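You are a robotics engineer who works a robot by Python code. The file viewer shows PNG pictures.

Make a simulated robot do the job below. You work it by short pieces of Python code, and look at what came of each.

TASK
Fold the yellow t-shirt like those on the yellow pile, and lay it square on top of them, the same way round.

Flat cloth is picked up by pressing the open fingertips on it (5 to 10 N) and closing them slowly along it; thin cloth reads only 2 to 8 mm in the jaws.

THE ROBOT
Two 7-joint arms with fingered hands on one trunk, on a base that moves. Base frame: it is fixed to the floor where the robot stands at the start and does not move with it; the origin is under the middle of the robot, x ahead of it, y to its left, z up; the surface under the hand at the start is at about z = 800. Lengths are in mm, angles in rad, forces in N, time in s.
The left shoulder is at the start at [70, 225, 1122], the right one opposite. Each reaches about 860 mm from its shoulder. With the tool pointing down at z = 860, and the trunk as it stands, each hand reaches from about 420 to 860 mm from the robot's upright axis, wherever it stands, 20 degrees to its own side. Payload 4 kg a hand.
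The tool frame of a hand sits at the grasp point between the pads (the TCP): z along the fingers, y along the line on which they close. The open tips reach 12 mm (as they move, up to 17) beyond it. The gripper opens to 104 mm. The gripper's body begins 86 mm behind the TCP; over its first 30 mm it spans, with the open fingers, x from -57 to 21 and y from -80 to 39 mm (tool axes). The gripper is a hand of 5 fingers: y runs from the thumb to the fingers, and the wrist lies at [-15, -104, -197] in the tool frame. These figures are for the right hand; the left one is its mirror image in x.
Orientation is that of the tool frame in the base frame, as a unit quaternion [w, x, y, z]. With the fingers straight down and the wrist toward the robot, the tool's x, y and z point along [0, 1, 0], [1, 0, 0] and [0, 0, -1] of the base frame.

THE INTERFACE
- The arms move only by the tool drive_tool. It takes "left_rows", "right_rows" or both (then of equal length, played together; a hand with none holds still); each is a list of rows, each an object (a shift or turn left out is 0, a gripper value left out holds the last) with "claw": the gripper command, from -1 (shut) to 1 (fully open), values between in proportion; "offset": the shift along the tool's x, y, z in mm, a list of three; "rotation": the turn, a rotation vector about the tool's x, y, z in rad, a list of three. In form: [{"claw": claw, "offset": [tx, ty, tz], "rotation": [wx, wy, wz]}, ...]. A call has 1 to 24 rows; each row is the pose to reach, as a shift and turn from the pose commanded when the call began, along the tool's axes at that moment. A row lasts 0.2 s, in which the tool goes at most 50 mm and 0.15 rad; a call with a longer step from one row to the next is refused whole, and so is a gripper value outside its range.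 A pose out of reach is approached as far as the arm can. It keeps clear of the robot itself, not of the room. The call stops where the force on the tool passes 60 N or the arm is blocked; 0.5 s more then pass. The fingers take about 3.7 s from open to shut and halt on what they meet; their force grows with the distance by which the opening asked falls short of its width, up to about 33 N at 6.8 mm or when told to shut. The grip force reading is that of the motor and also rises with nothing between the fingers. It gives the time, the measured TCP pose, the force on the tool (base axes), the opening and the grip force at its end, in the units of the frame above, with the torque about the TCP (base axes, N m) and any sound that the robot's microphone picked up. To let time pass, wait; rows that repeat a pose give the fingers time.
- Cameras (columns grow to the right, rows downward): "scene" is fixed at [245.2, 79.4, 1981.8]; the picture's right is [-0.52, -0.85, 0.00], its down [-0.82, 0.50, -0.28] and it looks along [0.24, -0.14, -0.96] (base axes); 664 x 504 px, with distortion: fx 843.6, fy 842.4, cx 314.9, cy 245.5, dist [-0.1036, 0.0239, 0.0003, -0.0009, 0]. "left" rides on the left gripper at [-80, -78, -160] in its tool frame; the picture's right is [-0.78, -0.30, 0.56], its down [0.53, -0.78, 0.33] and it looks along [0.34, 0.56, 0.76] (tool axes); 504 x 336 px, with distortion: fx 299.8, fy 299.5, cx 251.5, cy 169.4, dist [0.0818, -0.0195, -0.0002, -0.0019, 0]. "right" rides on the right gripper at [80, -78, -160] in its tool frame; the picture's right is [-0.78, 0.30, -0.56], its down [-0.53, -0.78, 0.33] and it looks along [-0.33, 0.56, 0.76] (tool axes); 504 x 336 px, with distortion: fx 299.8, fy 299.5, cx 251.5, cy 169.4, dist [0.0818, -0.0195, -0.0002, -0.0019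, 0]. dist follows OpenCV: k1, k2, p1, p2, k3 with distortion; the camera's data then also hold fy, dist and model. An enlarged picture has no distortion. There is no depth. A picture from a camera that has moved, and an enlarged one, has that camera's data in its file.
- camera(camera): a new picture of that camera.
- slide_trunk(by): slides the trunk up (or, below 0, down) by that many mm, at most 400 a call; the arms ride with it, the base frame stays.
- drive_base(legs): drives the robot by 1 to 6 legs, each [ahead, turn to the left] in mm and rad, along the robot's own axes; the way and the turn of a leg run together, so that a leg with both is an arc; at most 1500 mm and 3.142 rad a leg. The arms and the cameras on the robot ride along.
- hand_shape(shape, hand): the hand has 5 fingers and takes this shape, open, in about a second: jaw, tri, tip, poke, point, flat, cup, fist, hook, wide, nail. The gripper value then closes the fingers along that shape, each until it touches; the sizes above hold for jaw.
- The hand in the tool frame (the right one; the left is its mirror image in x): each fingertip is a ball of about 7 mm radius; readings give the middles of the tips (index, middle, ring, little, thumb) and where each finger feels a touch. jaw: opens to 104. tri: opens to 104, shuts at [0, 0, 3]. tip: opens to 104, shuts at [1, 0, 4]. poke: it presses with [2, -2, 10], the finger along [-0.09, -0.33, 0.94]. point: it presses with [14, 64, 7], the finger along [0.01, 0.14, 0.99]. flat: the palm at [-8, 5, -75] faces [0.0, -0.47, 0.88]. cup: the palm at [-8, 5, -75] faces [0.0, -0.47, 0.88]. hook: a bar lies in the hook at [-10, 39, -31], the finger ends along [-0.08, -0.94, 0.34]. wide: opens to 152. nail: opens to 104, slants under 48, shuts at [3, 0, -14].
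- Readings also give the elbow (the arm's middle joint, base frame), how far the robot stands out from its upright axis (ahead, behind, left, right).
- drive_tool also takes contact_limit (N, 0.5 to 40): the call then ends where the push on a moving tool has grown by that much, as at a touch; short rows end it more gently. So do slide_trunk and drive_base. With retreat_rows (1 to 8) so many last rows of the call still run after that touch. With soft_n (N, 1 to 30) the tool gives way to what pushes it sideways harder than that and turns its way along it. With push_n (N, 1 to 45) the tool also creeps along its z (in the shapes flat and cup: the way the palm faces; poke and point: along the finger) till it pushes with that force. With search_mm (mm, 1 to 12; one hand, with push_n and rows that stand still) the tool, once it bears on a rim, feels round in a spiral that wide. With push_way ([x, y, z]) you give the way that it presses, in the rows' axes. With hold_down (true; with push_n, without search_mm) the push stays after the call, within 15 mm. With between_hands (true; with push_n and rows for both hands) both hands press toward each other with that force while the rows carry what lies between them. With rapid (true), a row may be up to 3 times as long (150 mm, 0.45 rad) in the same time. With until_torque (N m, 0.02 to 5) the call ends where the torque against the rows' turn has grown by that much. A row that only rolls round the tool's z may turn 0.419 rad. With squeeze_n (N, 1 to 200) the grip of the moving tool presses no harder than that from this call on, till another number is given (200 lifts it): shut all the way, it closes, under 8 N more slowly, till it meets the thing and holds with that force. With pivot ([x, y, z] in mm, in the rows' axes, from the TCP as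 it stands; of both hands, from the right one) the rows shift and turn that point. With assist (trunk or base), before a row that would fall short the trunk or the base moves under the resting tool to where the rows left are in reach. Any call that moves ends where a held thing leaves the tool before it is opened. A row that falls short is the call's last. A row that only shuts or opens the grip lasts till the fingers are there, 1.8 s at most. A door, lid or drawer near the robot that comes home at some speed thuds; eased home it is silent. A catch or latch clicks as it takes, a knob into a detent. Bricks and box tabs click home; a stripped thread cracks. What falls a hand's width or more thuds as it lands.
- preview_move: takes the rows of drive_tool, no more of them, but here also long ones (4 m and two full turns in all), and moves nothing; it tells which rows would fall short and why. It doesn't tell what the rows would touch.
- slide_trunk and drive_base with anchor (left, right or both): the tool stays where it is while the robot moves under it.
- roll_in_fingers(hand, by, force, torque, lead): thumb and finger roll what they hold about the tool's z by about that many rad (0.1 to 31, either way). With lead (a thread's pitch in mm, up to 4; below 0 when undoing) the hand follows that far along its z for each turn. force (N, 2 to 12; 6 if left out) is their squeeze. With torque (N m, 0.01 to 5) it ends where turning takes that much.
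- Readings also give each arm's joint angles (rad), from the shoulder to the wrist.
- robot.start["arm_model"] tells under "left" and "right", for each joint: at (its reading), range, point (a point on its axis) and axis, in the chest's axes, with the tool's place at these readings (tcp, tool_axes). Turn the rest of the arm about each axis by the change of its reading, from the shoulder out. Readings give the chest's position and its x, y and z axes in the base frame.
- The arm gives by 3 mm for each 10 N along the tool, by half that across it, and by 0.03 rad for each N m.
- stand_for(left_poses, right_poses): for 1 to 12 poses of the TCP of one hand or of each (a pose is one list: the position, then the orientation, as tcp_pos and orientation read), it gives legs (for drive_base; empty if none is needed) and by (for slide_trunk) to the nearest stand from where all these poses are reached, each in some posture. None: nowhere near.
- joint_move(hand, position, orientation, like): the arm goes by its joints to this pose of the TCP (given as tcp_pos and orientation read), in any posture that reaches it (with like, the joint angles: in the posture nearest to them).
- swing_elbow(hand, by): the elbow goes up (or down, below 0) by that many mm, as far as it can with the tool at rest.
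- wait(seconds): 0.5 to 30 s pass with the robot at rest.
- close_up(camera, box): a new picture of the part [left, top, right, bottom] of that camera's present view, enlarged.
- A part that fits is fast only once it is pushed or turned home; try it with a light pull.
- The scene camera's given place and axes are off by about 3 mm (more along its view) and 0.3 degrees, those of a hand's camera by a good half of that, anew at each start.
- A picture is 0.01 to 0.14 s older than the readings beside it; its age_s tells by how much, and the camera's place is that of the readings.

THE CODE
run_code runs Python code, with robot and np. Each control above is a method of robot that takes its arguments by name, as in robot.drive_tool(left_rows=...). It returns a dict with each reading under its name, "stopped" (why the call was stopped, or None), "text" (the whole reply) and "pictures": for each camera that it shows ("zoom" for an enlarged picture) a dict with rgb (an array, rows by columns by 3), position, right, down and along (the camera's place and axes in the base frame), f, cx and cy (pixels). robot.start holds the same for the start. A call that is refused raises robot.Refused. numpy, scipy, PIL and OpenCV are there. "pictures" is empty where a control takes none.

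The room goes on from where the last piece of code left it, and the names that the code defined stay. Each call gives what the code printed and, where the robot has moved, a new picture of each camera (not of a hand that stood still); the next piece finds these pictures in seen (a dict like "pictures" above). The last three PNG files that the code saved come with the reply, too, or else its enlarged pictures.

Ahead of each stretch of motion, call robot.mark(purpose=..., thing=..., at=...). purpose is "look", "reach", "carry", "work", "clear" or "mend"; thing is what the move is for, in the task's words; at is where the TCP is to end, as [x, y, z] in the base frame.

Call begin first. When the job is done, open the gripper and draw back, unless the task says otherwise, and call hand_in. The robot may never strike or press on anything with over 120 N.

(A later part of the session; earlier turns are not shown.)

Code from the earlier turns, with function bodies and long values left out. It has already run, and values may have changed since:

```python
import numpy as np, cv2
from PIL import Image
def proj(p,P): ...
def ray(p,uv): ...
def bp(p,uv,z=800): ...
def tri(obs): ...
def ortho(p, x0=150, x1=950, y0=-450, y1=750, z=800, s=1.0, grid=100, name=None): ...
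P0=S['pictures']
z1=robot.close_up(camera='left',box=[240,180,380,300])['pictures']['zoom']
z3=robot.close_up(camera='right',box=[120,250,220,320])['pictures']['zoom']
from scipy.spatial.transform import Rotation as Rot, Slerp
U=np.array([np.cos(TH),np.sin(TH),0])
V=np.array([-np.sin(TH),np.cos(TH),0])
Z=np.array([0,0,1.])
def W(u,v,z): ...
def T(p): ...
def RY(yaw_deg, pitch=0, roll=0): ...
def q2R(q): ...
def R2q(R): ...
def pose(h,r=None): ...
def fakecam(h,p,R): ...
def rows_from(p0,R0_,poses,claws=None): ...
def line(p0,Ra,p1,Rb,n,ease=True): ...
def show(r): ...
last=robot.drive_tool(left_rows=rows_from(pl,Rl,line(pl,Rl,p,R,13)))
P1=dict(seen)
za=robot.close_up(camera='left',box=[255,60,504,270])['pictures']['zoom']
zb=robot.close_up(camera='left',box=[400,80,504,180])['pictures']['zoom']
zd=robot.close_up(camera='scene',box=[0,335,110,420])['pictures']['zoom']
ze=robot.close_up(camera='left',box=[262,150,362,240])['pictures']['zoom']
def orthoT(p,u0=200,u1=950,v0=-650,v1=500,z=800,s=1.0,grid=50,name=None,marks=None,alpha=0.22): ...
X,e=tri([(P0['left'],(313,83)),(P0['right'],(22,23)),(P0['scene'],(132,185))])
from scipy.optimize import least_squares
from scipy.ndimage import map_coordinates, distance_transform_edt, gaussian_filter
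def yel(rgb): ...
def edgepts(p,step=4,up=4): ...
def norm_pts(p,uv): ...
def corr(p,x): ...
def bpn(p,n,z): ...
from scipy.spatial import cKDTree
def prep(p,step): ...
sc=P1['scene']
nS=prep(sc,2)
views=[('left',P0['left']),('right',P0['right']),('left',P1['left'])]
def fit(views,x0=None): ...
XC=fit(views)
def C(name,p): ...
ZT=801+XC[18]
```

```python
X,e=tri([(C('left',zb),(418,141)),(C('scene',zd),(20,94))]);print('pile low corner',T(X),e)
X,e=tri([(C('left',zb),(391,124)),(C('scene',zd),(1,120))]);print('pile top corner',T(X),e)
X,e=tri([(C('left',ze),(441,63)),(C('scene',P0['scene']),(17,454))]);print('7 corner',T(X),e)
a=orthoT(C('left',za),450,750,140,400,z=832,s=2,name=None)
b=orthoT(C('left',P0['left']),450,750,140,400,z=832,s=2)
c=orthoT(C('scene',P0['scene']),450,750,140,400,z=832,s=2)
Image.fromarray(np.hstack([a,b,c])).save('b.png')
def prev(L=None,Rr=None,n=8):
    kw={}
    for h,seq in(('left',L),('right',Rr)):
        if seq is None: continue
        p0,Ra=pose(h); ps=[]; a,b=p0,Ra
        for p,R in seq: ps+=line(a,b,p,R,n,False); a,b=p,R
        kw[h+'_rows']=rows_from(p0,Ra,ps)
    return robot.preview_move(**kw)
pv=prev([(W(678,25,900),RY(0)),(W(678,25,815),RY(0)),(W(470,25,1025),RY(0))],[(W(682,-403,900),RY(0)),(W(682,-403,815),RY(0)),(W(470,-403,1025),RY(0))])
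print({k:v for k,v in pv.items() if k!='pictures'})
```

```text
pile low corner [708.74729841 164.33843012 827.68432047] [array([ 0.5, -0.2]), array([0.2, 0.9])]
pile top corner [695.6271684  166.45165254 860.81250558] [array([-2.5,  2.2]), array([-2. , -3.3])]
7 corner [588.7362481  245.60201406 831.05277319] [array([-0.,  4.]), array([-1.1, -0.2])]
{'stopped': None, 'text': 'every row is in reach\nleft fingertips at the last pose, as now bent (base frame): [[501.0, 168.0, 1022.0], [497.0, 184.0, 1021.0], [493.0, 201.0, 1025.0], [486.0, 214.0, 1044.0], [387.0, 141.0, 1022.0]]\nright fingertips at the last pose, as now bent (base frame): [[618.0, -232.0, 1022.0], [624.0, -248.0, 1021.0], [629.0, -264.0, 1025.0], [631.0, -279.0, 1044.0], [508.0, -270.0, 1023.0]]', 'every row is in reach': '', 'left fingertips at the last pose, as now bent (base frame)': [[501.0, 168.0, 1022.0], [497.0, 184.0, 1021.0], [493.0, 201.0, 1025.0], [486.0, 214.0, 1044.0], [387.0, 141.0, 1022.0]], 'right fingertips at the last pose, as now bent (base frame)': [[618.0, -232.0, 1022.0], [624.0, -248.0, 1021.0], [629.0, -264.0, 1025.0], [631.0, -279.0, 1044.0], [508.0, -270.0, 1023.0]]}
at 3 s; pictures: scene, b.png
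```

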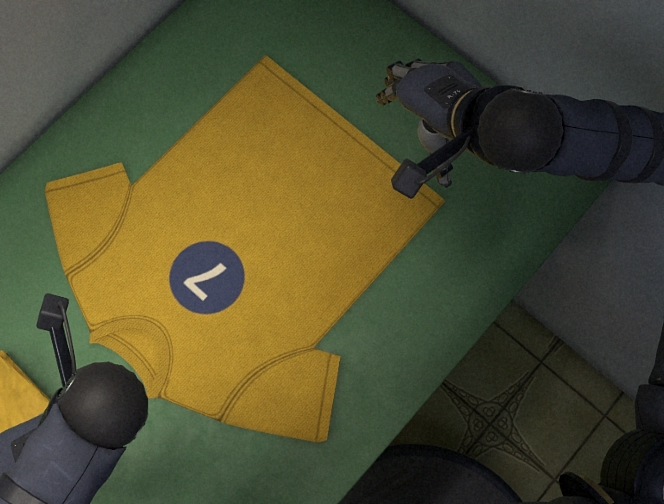

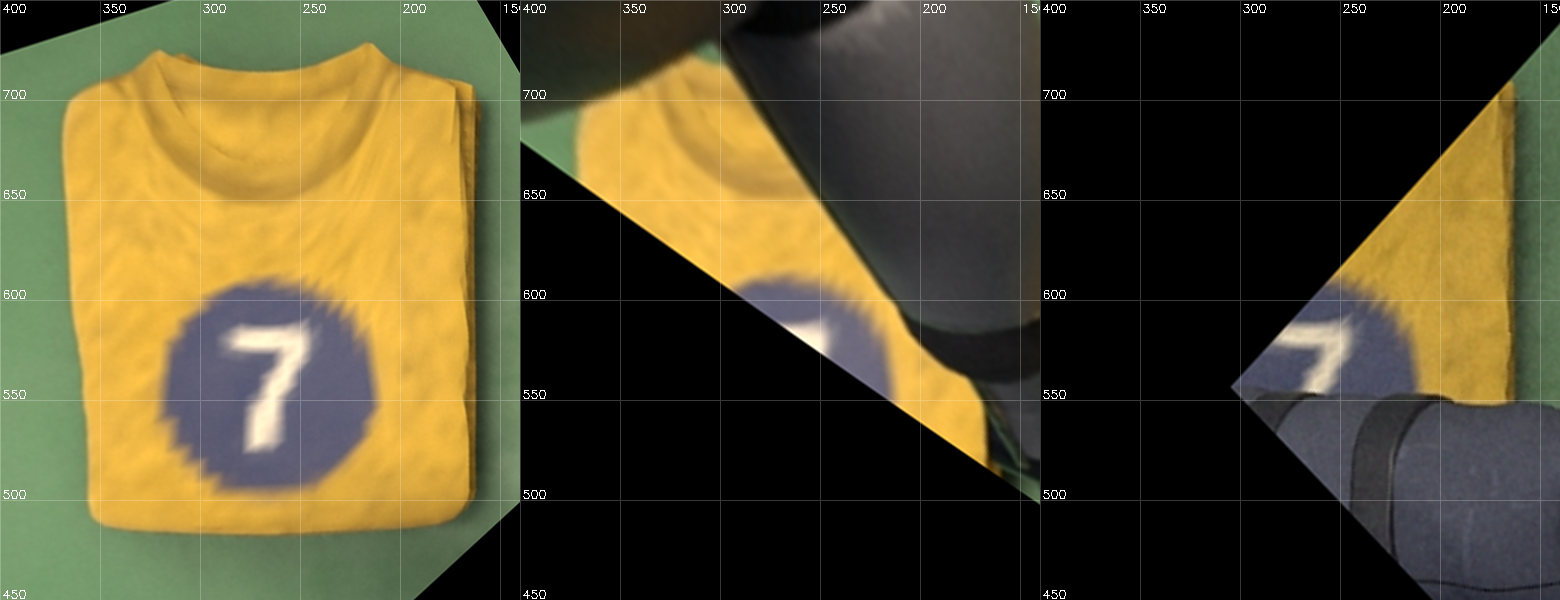

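```python
from scipy.interpolate import PchipInterpolator, CubicSpline
def claw(w): return float(np.clip(2*w/104-1,-1,1))
def path(h,wps,n,ts=None,ease=0.6,start=None):
    p0,Ra=start or pose(h)
    ps=np.array([p0]+[w[0] for w in wps]); Rs=Rot.from_matrix([Ra]+[w[1] for w in wps])
    if ts is None:
        d=np.maximum(np.linalg.norm(np.diff(ps,axis=0),axis=1),1e-3); ts=np.r_[0,np.cumsum(d)]/d.sum()
    else: ts=np.r_[0,ts]/ts[-1]
    ts[-1]=1.0
    Tp=np.array([T(p) for p in ps]); f=PchipInterpolator(ts,Tp); sl=Slerp(ts,Rs); out=[]
    for i in range(1,n+1):
        t=i/n; t=min(1,(1-ease)*t+ease*(3*t*t-2*t**3)); out.append((W(*f(t)),sl(t).as_matrix()))
    return out
def mk(L=None,Rr=None,cl=None):
    kw={}
    for h,ps in(('left',L),('right',Rr)):
        if ps is None: continue
        p0,Ra=pose(h); c=cl[h] if isinstance(cl,dict) else cl
        if c is not None and not isinstance(c,(list,tuple,np.ndarray)): c=[c]*len(ps)
        kw[h+'_rows']=rows_from(p0,Ra,ps,c)
    return kw
def go(L=None,Rr=None,cl=None,check=True,**k):
    global last
    kw=mk(L,Rr,cl)
    if check:
        pv=robot.preview_move(**kw)
        if 'every row is in reach' not in pv['text']: print(pv['text']); raise RuntimeError('not in reach')
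    last=robot.drive_tool(**kw,**k); show(last); return last
def tips(h,r=None):
    r=r or last; p,R=pose(h,r); return np.array([T(p+R@np.array(t)) for t in r[h+'_fingertips']])
GL=(677,24); GR=(681,-404)
L=path('left',[(W(650,45,925),RY(8)),(W(*GL,845),RY(0))],16,ts=np.array([0.72,1]))
Rr=path('right',[(W(655,-398,930),RY(-2)),(W(*GR,845),RY(0))],16,ts=np.array([0.72,1]))
robot.mark(purpose='reach',thing='the yellow t-shirt, far side fold line',at=W(*GL,845).tolist())
go(L,Rr,claw(46))
print(last['left_fingertips'],last['right_fingertips']); print(tips('left').round(1),tips('right').round(1))
```

```text
{'time_s': 6.9, 'stopped': None, 'left_contact_force': [-0.3, -2.1, 0.2], 'left_width': 46.1, 'left_gripper_force': 0.0, 'right_contact_force': [1.1, -0.1, -0.7], 'right_width': 47.0, 'right_gripper_force': 0.1}
left uvz [676.8  23.8 845. ] elbow [ 444.  289. 1176.] q [1.808, 0.614, -2.173, 1.604, 1.023, -0.967, 1.559]
right uvz [ 680.6 -403.6  845.4] elbow [ 266. -424. 1050.] q [1.321, 0.387, -1.244, 0.791, 1.187, -0.923, 0.099]
[[-5.8, 30.0, 3.8], [10.9, 29.8, 4.3], [27.3, 31.3, 0.2], [42.5, 33.2, -11.9], [0.5, -30.7, 2.0]] [[6.1, 28.9, 4.1], [-11.4, 29.5, 4.6], [-26.4, 31.7, -1.5], [-41.6, 33.1, -11.8], [0.0, -31.5, 3.4]]
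[[706.8  17.9 841.5]
 [706.6  34.6 841. ]
 [708.1  51.  845.1]
 [709.9  66.2 857.3]
 [646.1  24.4 842.7]] [[ 709.5 -397.5  841.3]
 [ 710.1 -415.   840.8]
 [ 712.4 -430.   846.9]
 [ 713.8 -445.2  857.2]
 [ 649.1 -403.6  842. ]]
at 7 s; pictures: scene, right, left
```

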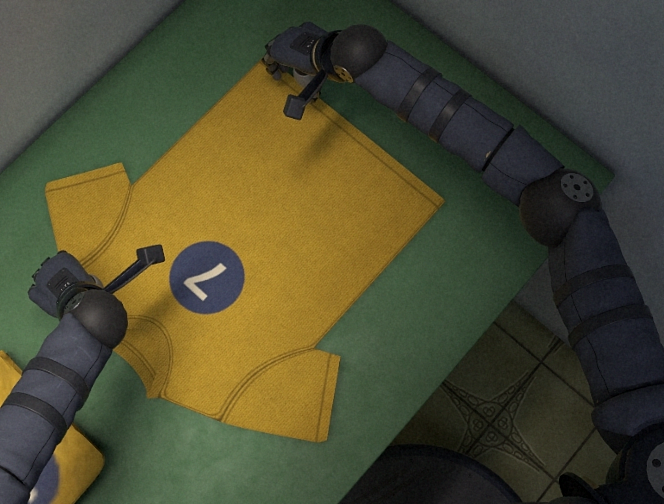

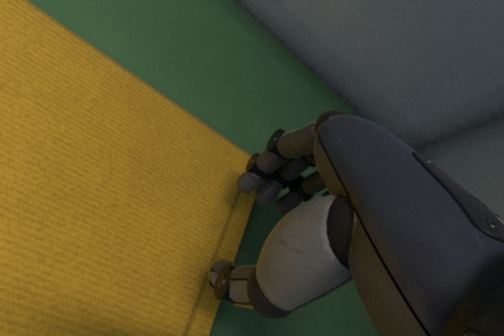

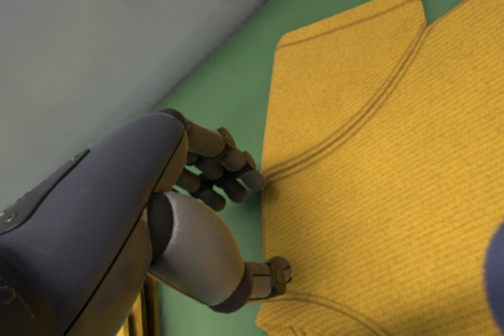

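```python
P2=dict(seen)
views+= [('left',P2['left']),('right',P2['right'])]
XC=fit(views,XC); ZT=801+XC[18]
m=[[tuple(t[:2])] for h in('left','right') for t in tips(h)]
a=orthoT(C('left',P2['left']),560,880,-180,100,z=ZT,s=2,marks=m)
b=orthoT(C('right',P2['right']),560,880,-480,-200,z=ZT,s=2,marks=m)
Image.fromarray(np.hstack([a,b])).save('a.png')
orthoT(C('scene',P2['scene']),250,900,-480,300,z=ZT,s=1.3,name='b.png',marks=m)
```

```text
rms mm 0.47594403112498507 n 642 z 803.4407221360495 +- 1.7882162678010785
[ 1.09 -0.76 -0.22  0.31 -0.46  0.66 -1.34  0.36  0.14  0.08  0.95  0.93
 -3.13  0.55 -0.83  1.43  0.15 -0.53  0.24]
at 7 s; pictures: a.png, b.png
```

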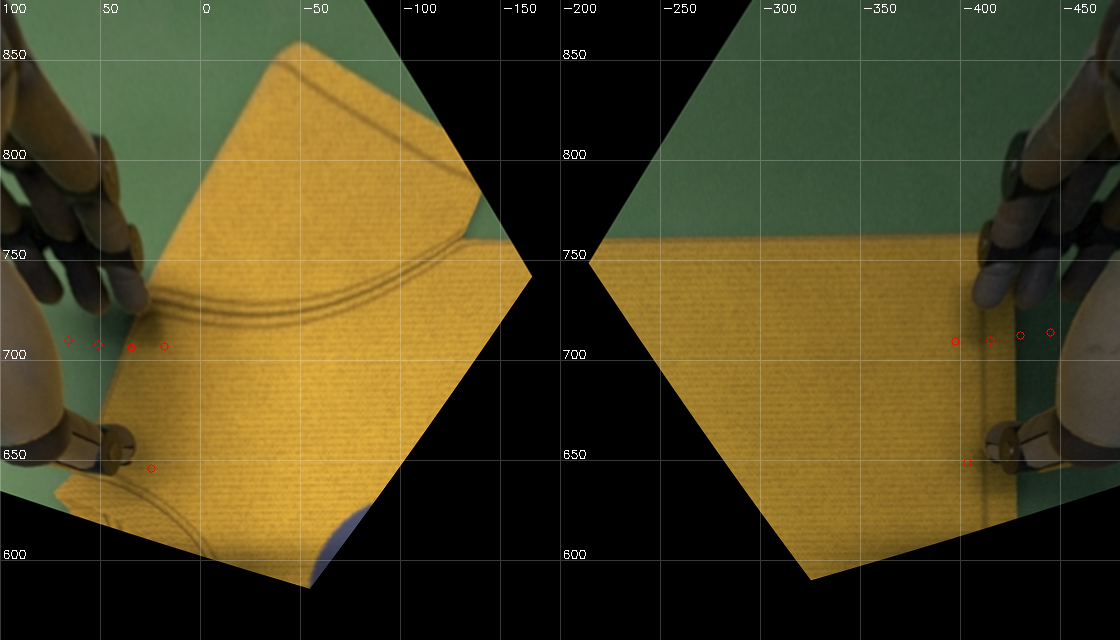

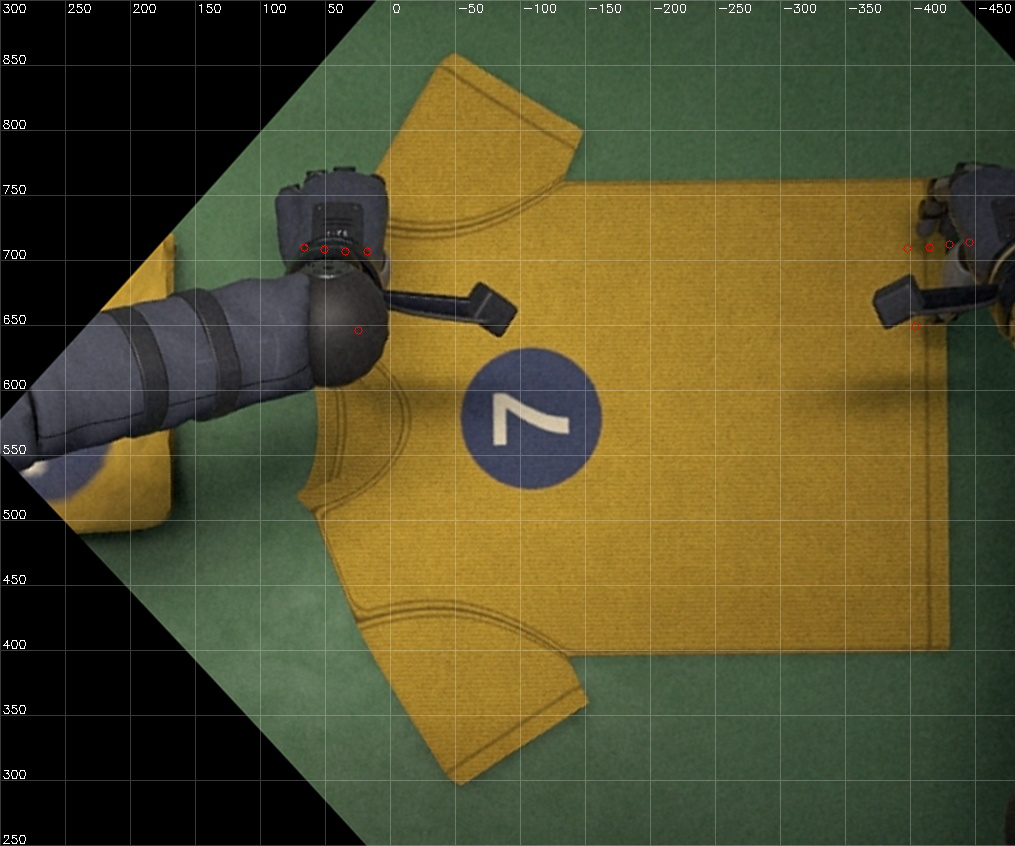

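```python
GL=(677,19); GR=(682,-403)
robot.mark(purpose='reach',thing='the yellow t-shirt, far side fold line',at=W(*GL,813).tolist())
go(path('left',[(W(*GL,819),RY(0))],4),path('right',[(W(*GR,819),RY(0))],4))
def still(cl): return [{'claw':c} for c in cl]
cl=[claw(46)]*6+[claw(w) for w in(42,38,34,30,26,22,18,14)]+[-1,-1]
robot.mark(purpose='work',thing='pinch up the yellow t-shirt at the far fold line',at=W(*GL,813).tolist())
last=robot.drive_tool(left_rows=still(cl),right_rows=still(cl),push_n=7); show(last); print(last['text'])
```

```text
{'time_s': 8.4, 'stopped': None, 'left_contact_force': [-1.5, -0.8, 0.2], 'left_width': 46.1, 'left_gripper_force': 0.0, 'right_contact_force': [0.3, -0.3, 0.2], 'right_width': 47.0, 'right_gripper_force': 0.1}
left uvz [677.7  19.1 818.8] elbow [ 448.  283. 1153.] q [1.716, 0.604, -2.124, 1.559, 0.977, -0.969, 1.557]
right uvz [ 682.4 -402.9  818.6] elbow [ 268. -415. 1039.] q [1.283, 0.36, -1.241, 0.735, 1.183, -0.873, 0.07]
{'time_s': 16.7, 'stopped': None, 'left_contact_force': [-0.6, 0.5, 7.8], 'left_width': 5.3, 'left_gripper_force': 32.6, 'right_contact_force': [-0.3, 1.0, 6.5], 'right_width': 5.7, 'right_gripper_force': 33.7}
left uvz [677.2  17.7 813. ] elbow [ 449.  283. 1147.] q [1.693, 0.6, -2.114, 1.55, 0.949, -0.963, 1.571]
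right uvz [ 682.4 -402.6  810.9] elbow [ 268. -413. 1034.] q [1.267, 0.349, -1.23, 0.714, 1.178, -0.85, 0.056]
time_s: 16.7
left_tcp_pos: [644.6, 208.2, 813.0]
left_orientation: [0.002, 0.6, 0.8, 0.002]
left_contact_force: [-0.6, 0.5, 7.8]
left_mean force: [-0.53, -0.77, 6.26]
left_moment: [0.08, -0.05, -0.08]
left_width: 5.3
left_gripper_force: 32.6
left_shape: jaw
left_fingertips: [[-3.8, 12.1, 3.5], [11.1, 8.3, 3.0], [27.0, 6.3, -0.3], [43.0, 7.8, -11.4], [-0.3, -3.1, 0.1]]
left_joint angles: [1.693, 0.6, -2.114, 1.55, 0.949, -0.963, 1.571]
left_elbow: [351.0, 398.0, 1147.0]
right_tcp_pos: [768.3, -193.6, 810.9]
right_orientation: [0.002, 0.599, 0.801, 0.004]
right_contact_force: [-0.3, 1.0, 6.5]
right_mean force: [1.4, -0.49, 6.17]
right_moment: [-0.11, -0.21, -0.09]
right_width: 5.7
right_gripper_force: 33.7
right_shape: jaw
right_fingertips: [[10.0, 8.2, 3.6], [-9.8, 10.2, 2.8], [-26.8, 6.4, 0.0], [-43.2, 8.1, -12.3], [1.5, -1.3, -0.7]]
right_joint angles: [1.267, 0.349, -1.23, 0.714, 1.178, -0.85, 0.056]
right_elbow: [374.0, -320.0, 1034.0]
left joints allow a turn about the tool's z of: [0.698, -1.745]
right joints allow a turn about the tool's z of: [1.047, -0.349]
trunk travel left (down, up): [-617.0, 323.0]
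robot x, y, heading: [0.1, -0.3, 0.003]
stands out: [820.0, 270.0, 480.0, 390.0]
chest position: [-2.0, -0.2, 1122.6]
chest axes: [[1.0, 0.0, 0.002], [0.0, 1.0, 0.0004], [-0.002, -0.0004, 1.0]]
at 17 s; pictures: scene, right, left
```

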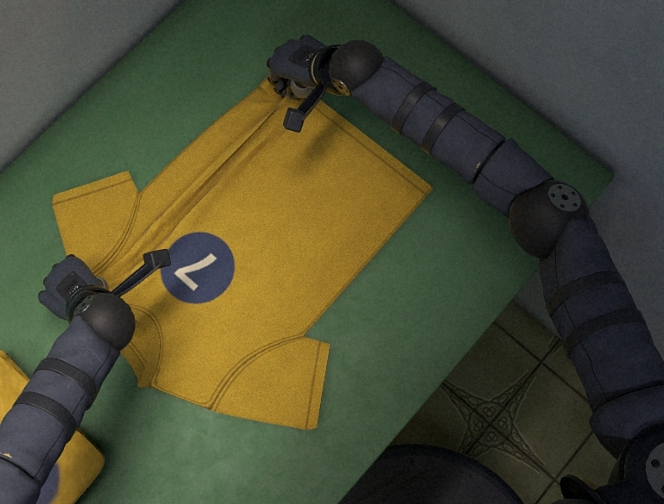

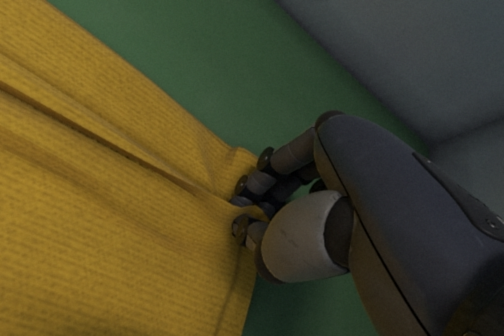

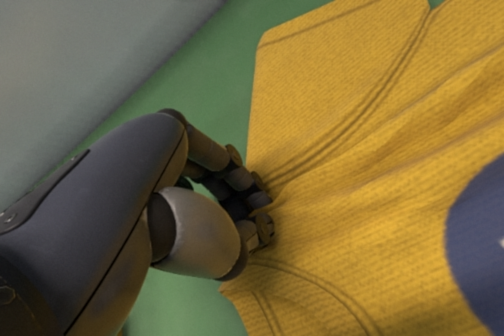

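```python
P3=dict(seen)
robot.close_up(camera='left',box=[200,150,350,270]);robot.close_up(camera='right',box=[160,140,310,260])
orthoT(C('scene',P3['scene']),250,900,-480,300,z=ZT,s=1.3,name='b.png')
a=robot.close_up(camera='left',box=[200,160,335,260])['pictures']['zoom']['rgb'];b=robot.close_up(camera='right',box=[170,150,305,250])['pictures']['zoom']['rgb']
Image.fromarray(np.hstack([a,b])).resize((1512,504)).save('a.png')
```

```text
at 17 s; pictures: b.png, a.png
```

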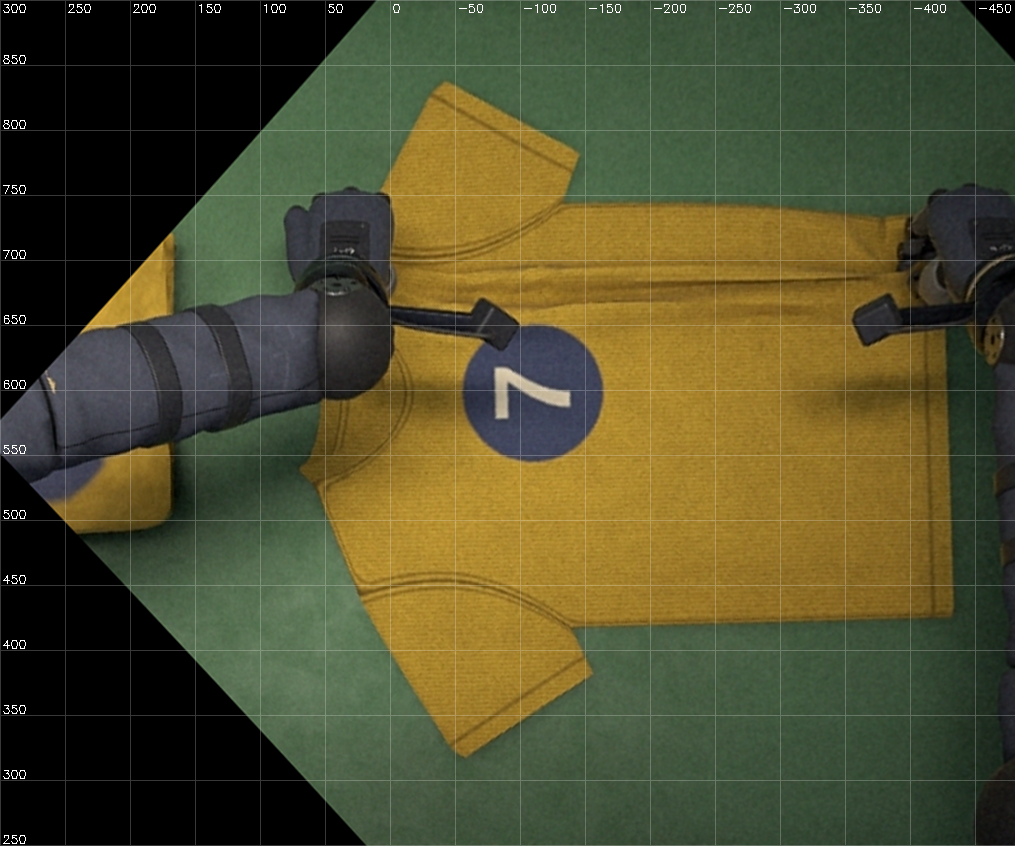

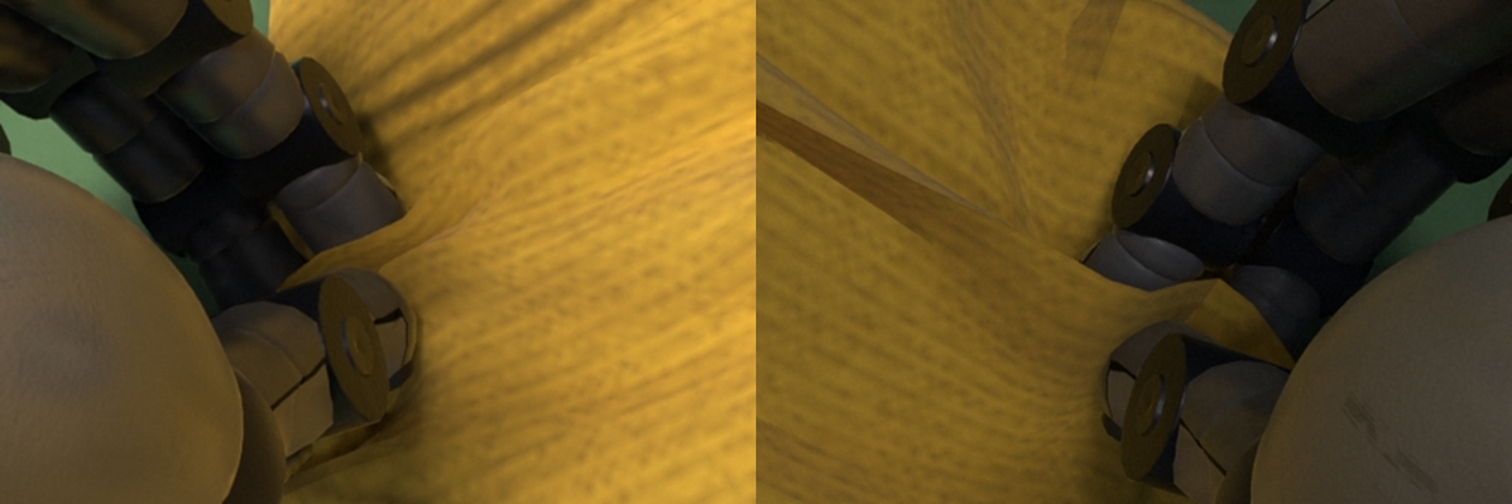

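```python
robot.mark(purpose='work',thing='fold the far side of the yellow t-shirt under',at=W(505,19,1008).tolist())
ts=np.array([0.12,0.56,1])
L=path('left',[(W(672,19,845),RY(0)),(W(598,19,935),RY(0)),(W(505,19,1008),RY(0))],15,ts=ts)
Rr=path('right',[(W(678,-403,845),RY(0)),(W(604,-404,935),RY(0)),(W(512,-404,1008),RY(0))],15,ts=ts)
go(L,Rr)
```

```text
{'time_s': 20.7, 'stopped': None, 'left_contact_force': [-0.1, -1.7, -0.6], 'left_width': 3.8, 'left_gripper_force': 33.7, 'right_contact_force': [0.4, 0.6, -1.1], 'right_width': 2.7, 'right_gripper_force': 33.2}
left uvz [ 507.8   20.3 1003.8] elbow [ 395.  341. 1256.] q [2.159, 0.761, -1.95, 2.194, 1.3, -1.429, 1.71]
right uvz [ 514.  -403.9 1002.8] elbow [ 141. -535. 1101.] q [1.433, 0.909, -1.138, 1.698, 1.241, -1.328, 0.463]
at 21 s; pictures: scene, right, left
```

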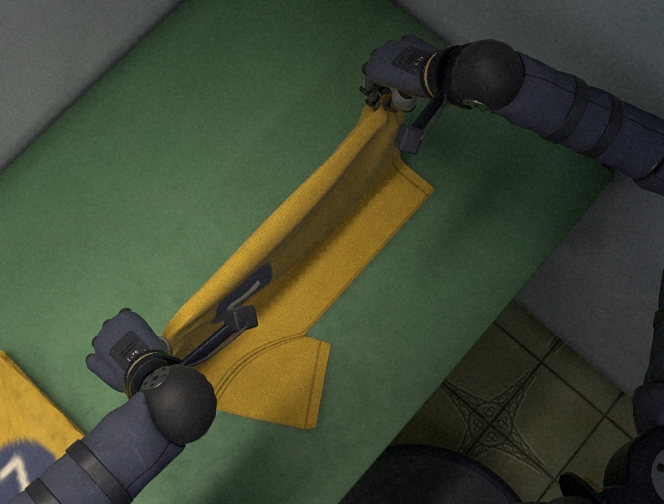

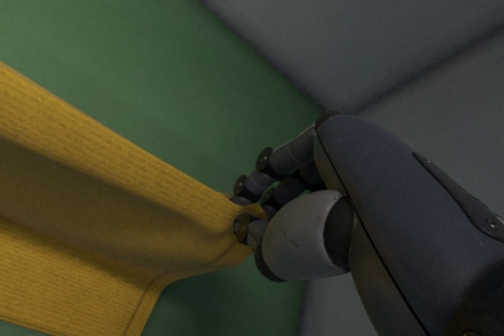

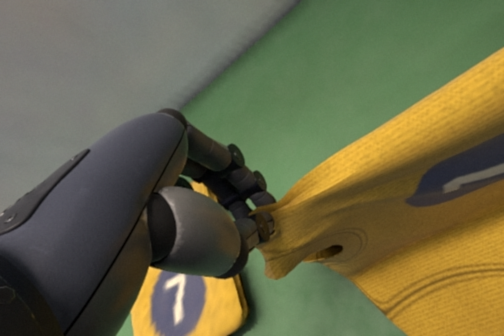

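```python
P4=dict(seen)
robot.close_up(camera='left',box=[235,180,385,290]);robot.close_up(camera='scene',box=[140,70,440,400]);robot.close_up(camera='right',box=[110,170,290,320])
print(last['left_fingertips'],last['right_fingertips'])
```

```text
[[-7.2, 11.8, 4.2], [10.8, 9.6, 3.2], [26.3, 4.6, -0.3], [42.7, 6.9, -11.4], [-2.0, -2.3, 0.2]] [[8.0, 8.7, 4.4], [-13.6, 8.8, 3.0], [-28.4, 3.6, -0.2], [-42.5, 5.7, -12.4], [-1.8, 0.8, -0.9]]
at 22 s; pictures: 039_zoom.png, 040_zoom.png, 041_zoom.png
```

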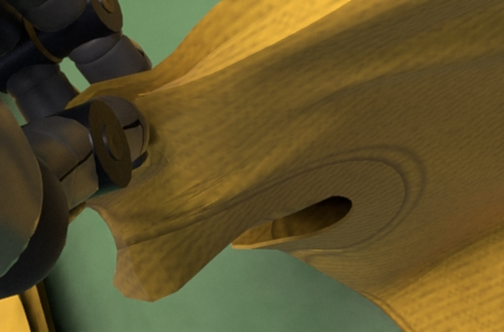

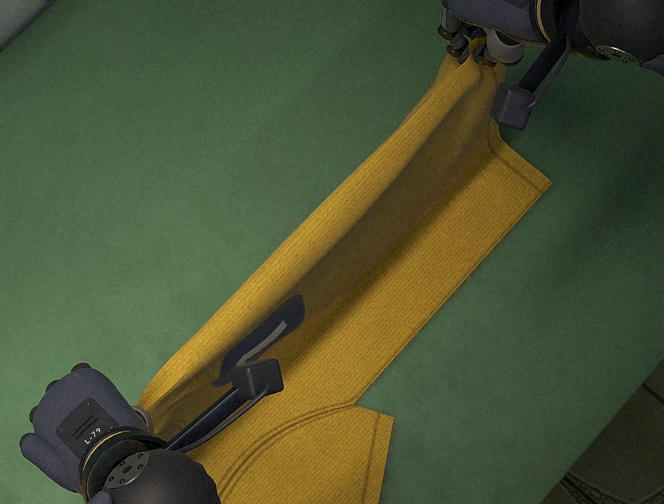

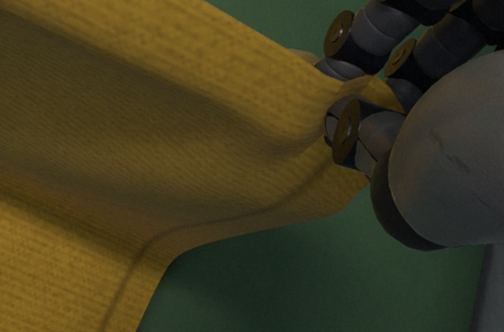

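```python
robot.mark(purpose='work',thing='fold the far side of the yellow t-shirt under',at=W(706,19,824).tolist())
ts=np.array([0.45,0.9,1])
L=path('left',[(W(598,19,921),RY(0,4)),(W(688,19,834),RY(0,8)),(W(706,19,824),RY(0,8))],20,ts=ts,ease=0.5)
Rr=path('right',[(W(603,-404,921),RY(0,4)),(W(692,-404,834),RY(0,8)),(W(710,-404,824),RY(0,8))],20,ts=ts,ease=0.5)
go(L,Rr)
```

```text
{'time_s': 26.4, 'stopped': None, 'left_contact_force': [-0.9, -1.4, 0.5], 'left_width': 3.8, 'left_gripper_force': 33.1, 'right_contact_force': [-0.4, 1.0, 0.2], 'right_width': 2.7, 'right_gripper_force': 33.3}
left uvz [705.6  19.6 825.4] elbow [ 449.  280. 1148.] q [1.7, 0.593, -2.133, 1.545, 0.785, -0.969, 1.677]
right uvz [ 709.2 -405.1  824.3] elbow [ 269. -411. 1031.] q [1.257, 0.342, -1.196, 0.707, 1.129, -0.73, 0.058]
at 26 s; pictures: scene, right, left
```

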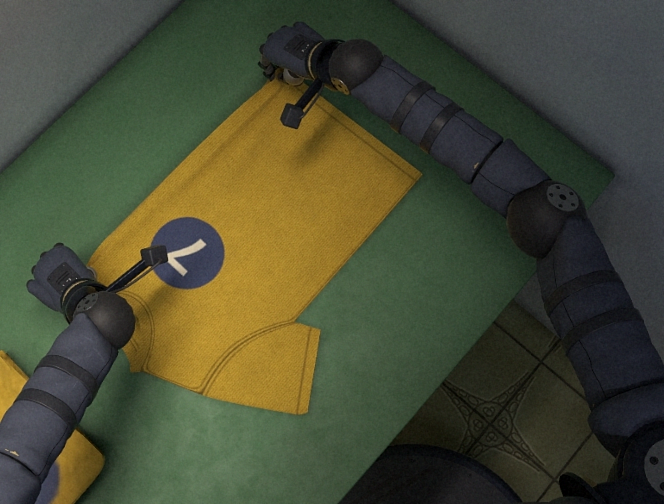

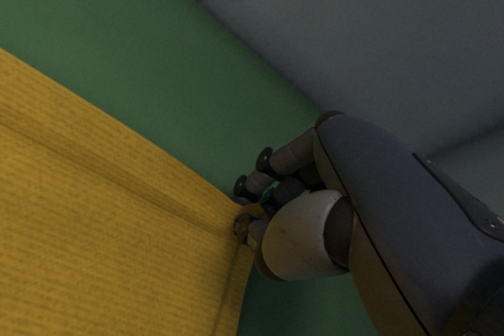

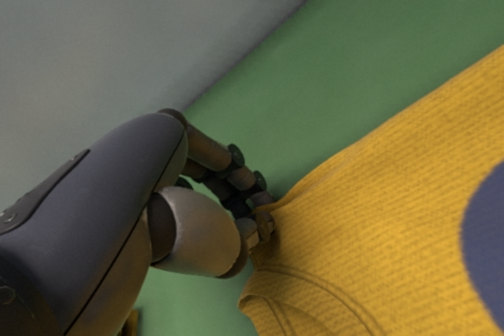

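```python
P5=dict(seen)
zs=robot.close_up(camera='scene',box=[20,40,480,430])['pictures']['zoom']
orthoT(C('scene',zs),300,800,-480,150,z=ZT+3,s=2,name='a.png')
a=robot.close_up(camera='left',box=[200,130,400,330])['pictures']['zoom']['rgb'];b=robot.close_up(camera='right',box=[120,130,320,330])['pictures']['zoom']['rgb']
Image.fromarray(np.hstack([a,b])).resize((1512,504)).save('b.png')
```

```text
at 26 s; pictures: a.png, b.png
```

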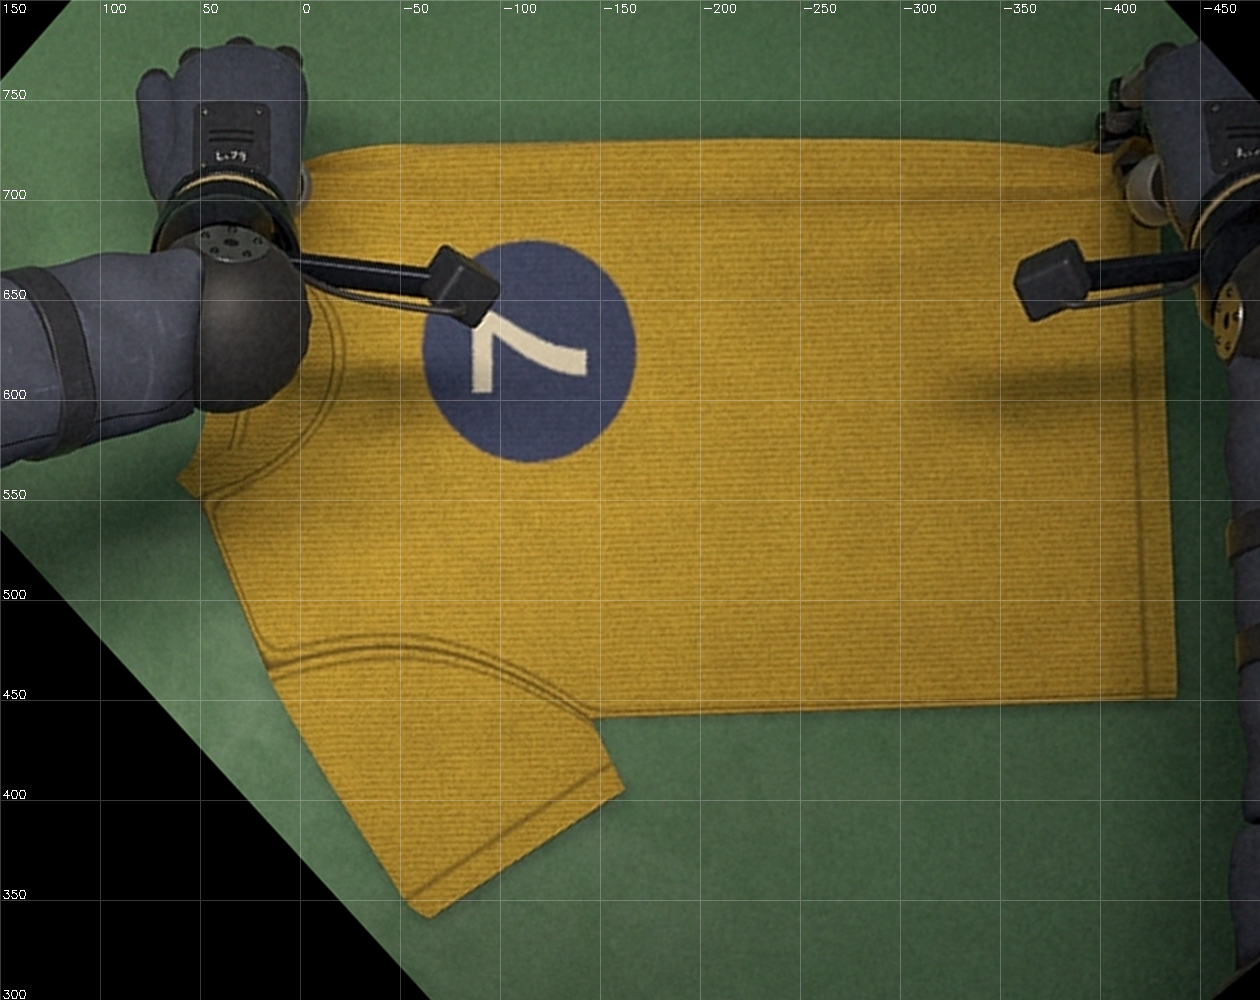

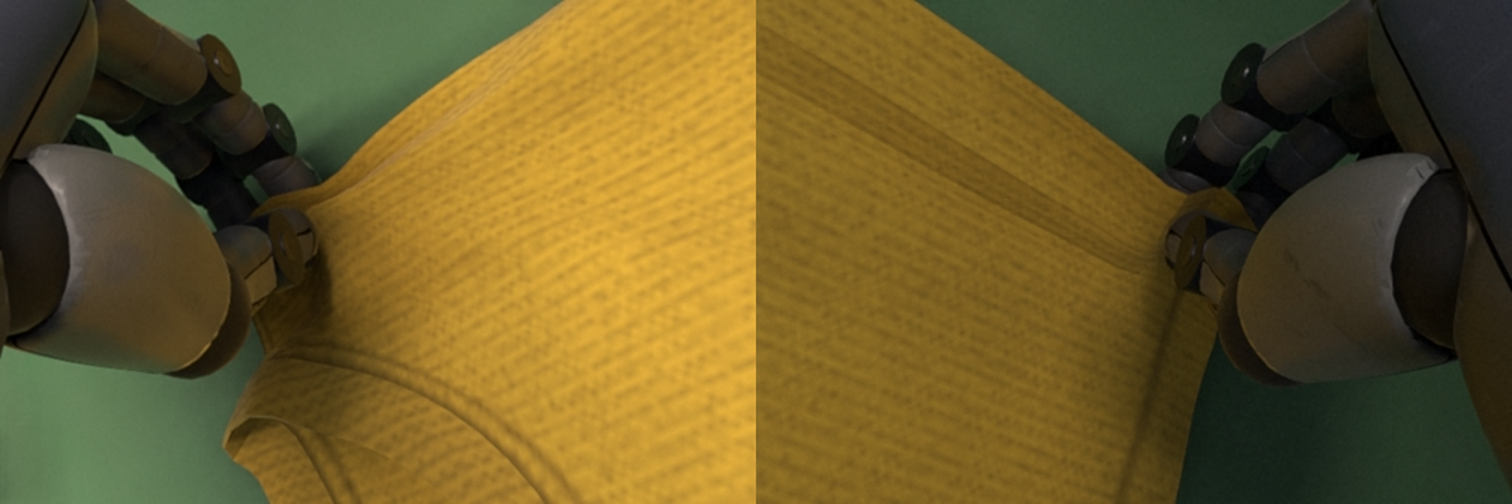

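```python
robot.mark(purpose='clear',thing='the yellow t-shirt, far fold',at=W(708,19,865).tolist())
pl,Rl=pose('left');pr,Rr_=pose('right')
L=[(pl+W(1,0,0),Rl),(pl+W(3,0,2),Rl)]; Rr=[(pr+W(1,0,0),Rr_),(pr+W(3,0,2),Rr_)]
L=[(pl,Rl)]+L; Rr=[(pr,Rr_)]+Rr
L+=path('left',[(W(709,19,858),RY(0,7)),(W(625,15,885),RY(0,3)),(W(519,12,852),RY(0))],15,ts=np.array([0.25,0.6,1]),start=L[-1])
Rr+=path('right',[(W(711,-405,858),RY(0,7)),(W(632,-408,885),RY(0,3)),(W(531,-412,852),RY(0))],15,ts=np.array([0.25,0.6,1]),start=Rr[-1])
go(L[:1],Rr[:1],claw(30))
robot.mark(purpose='reach',thing='the yellow t-shirt, near side fold line',at=W(519,12,852).tolist())
go(L[1:],Rr[1:],[claw(w) for w in [34,38,42,46]]+[claw(46)]*13)
```

```text
{'time_s': 27.8, 'stopped': None, 'left_contact_force': [-0.9, -0.5, 0.5], 'left_width': 30.8, 'left_gripper_force': 0.0, 'right_contact_force': [-0.2, 0.0, 0.3], 'right_width': 30.2, 'right_gripper_force': 9.0}
left uvz [706.   20.  825.2] elbow [ 449.  280. 1148.] q [1.7, 0.595, -2.133, 1.545, 0.784, -0.969, 1.677]
right uvz [ 709.5 -405.2  824.1] elbow [ 269. -411. 1031.] q [1.257, 0.342, -1.196, 0.709, 1.129, -0.73, 0.059]
{'time_s': 31.9, 'stopped': None, 'left_contact_force': [-0.2, -0.7, 1.2], 'left_width': 45.9, 'left_gripper_force': 0.0, 'right_contact_force': [1.1, -0.3, -0.3], 'right_width': 45.6, 'right_gripper_force': 0.1}
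left uvz [518.9  12.1 851.9] elbow [ 436.  309. 1179.] q [1.824, 0.681, -2.121, 2.161, 0.853, -1.316, 1.955]
right uvz [ 530.9 -411.9  852. ] elbow [ 133. -529. 1042.] q [1.168, 0.894, -1.22, 1.621, 1.056, -1.018, 0.463]
at 32 s; pictures: scene, right, left
```

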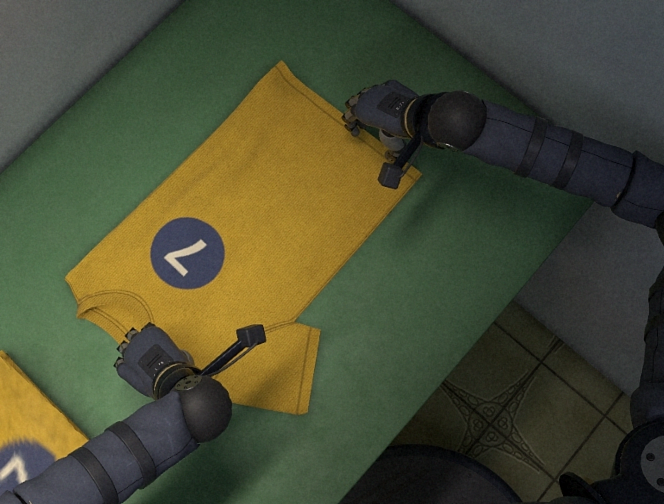

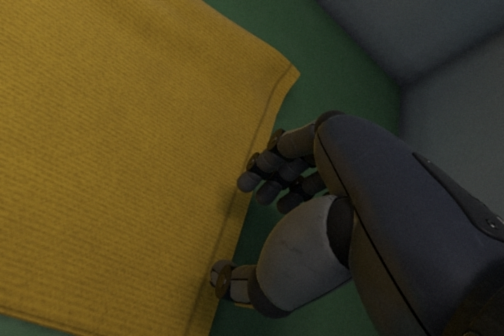

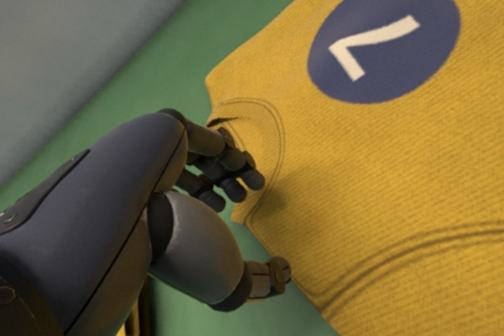

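```python
P6=dict(seen)
m=[[tuple(t[:2])] for h in('left','right') for t in tips(h)]
zs=robot.close_up(camera='scene',box=[20,40,480,430])['pictures']['zoom']
orthoT(C('scene',zs),300,800,-480,150,z=ZT+2,s=2,name='a.png',marks=m)
a=orthoT(C('left',P6['left']),430,760,-190,100,z=ZT+2,s=2,marks=m)
b=orthoT(C('right',P6['right']),430,760,-480,-190,z=ZT+2,s=2,marks=m)
Image.fromarray(np.hstack([a,b])).save('b.png')
a=robot.close_up(camera='left',box=[180,30,330,150])['pictures']['zoom']['rgb'];b=robot.close_up(camera='right',box=[190,20,340,140])['pictures']['zoom']['rgb']
Image.fromarray(np.hstack([a,b])).resize((1512,504)).save('c.png')
```

```text
at 32 s; pictures: a.png, b.png, c.png
```

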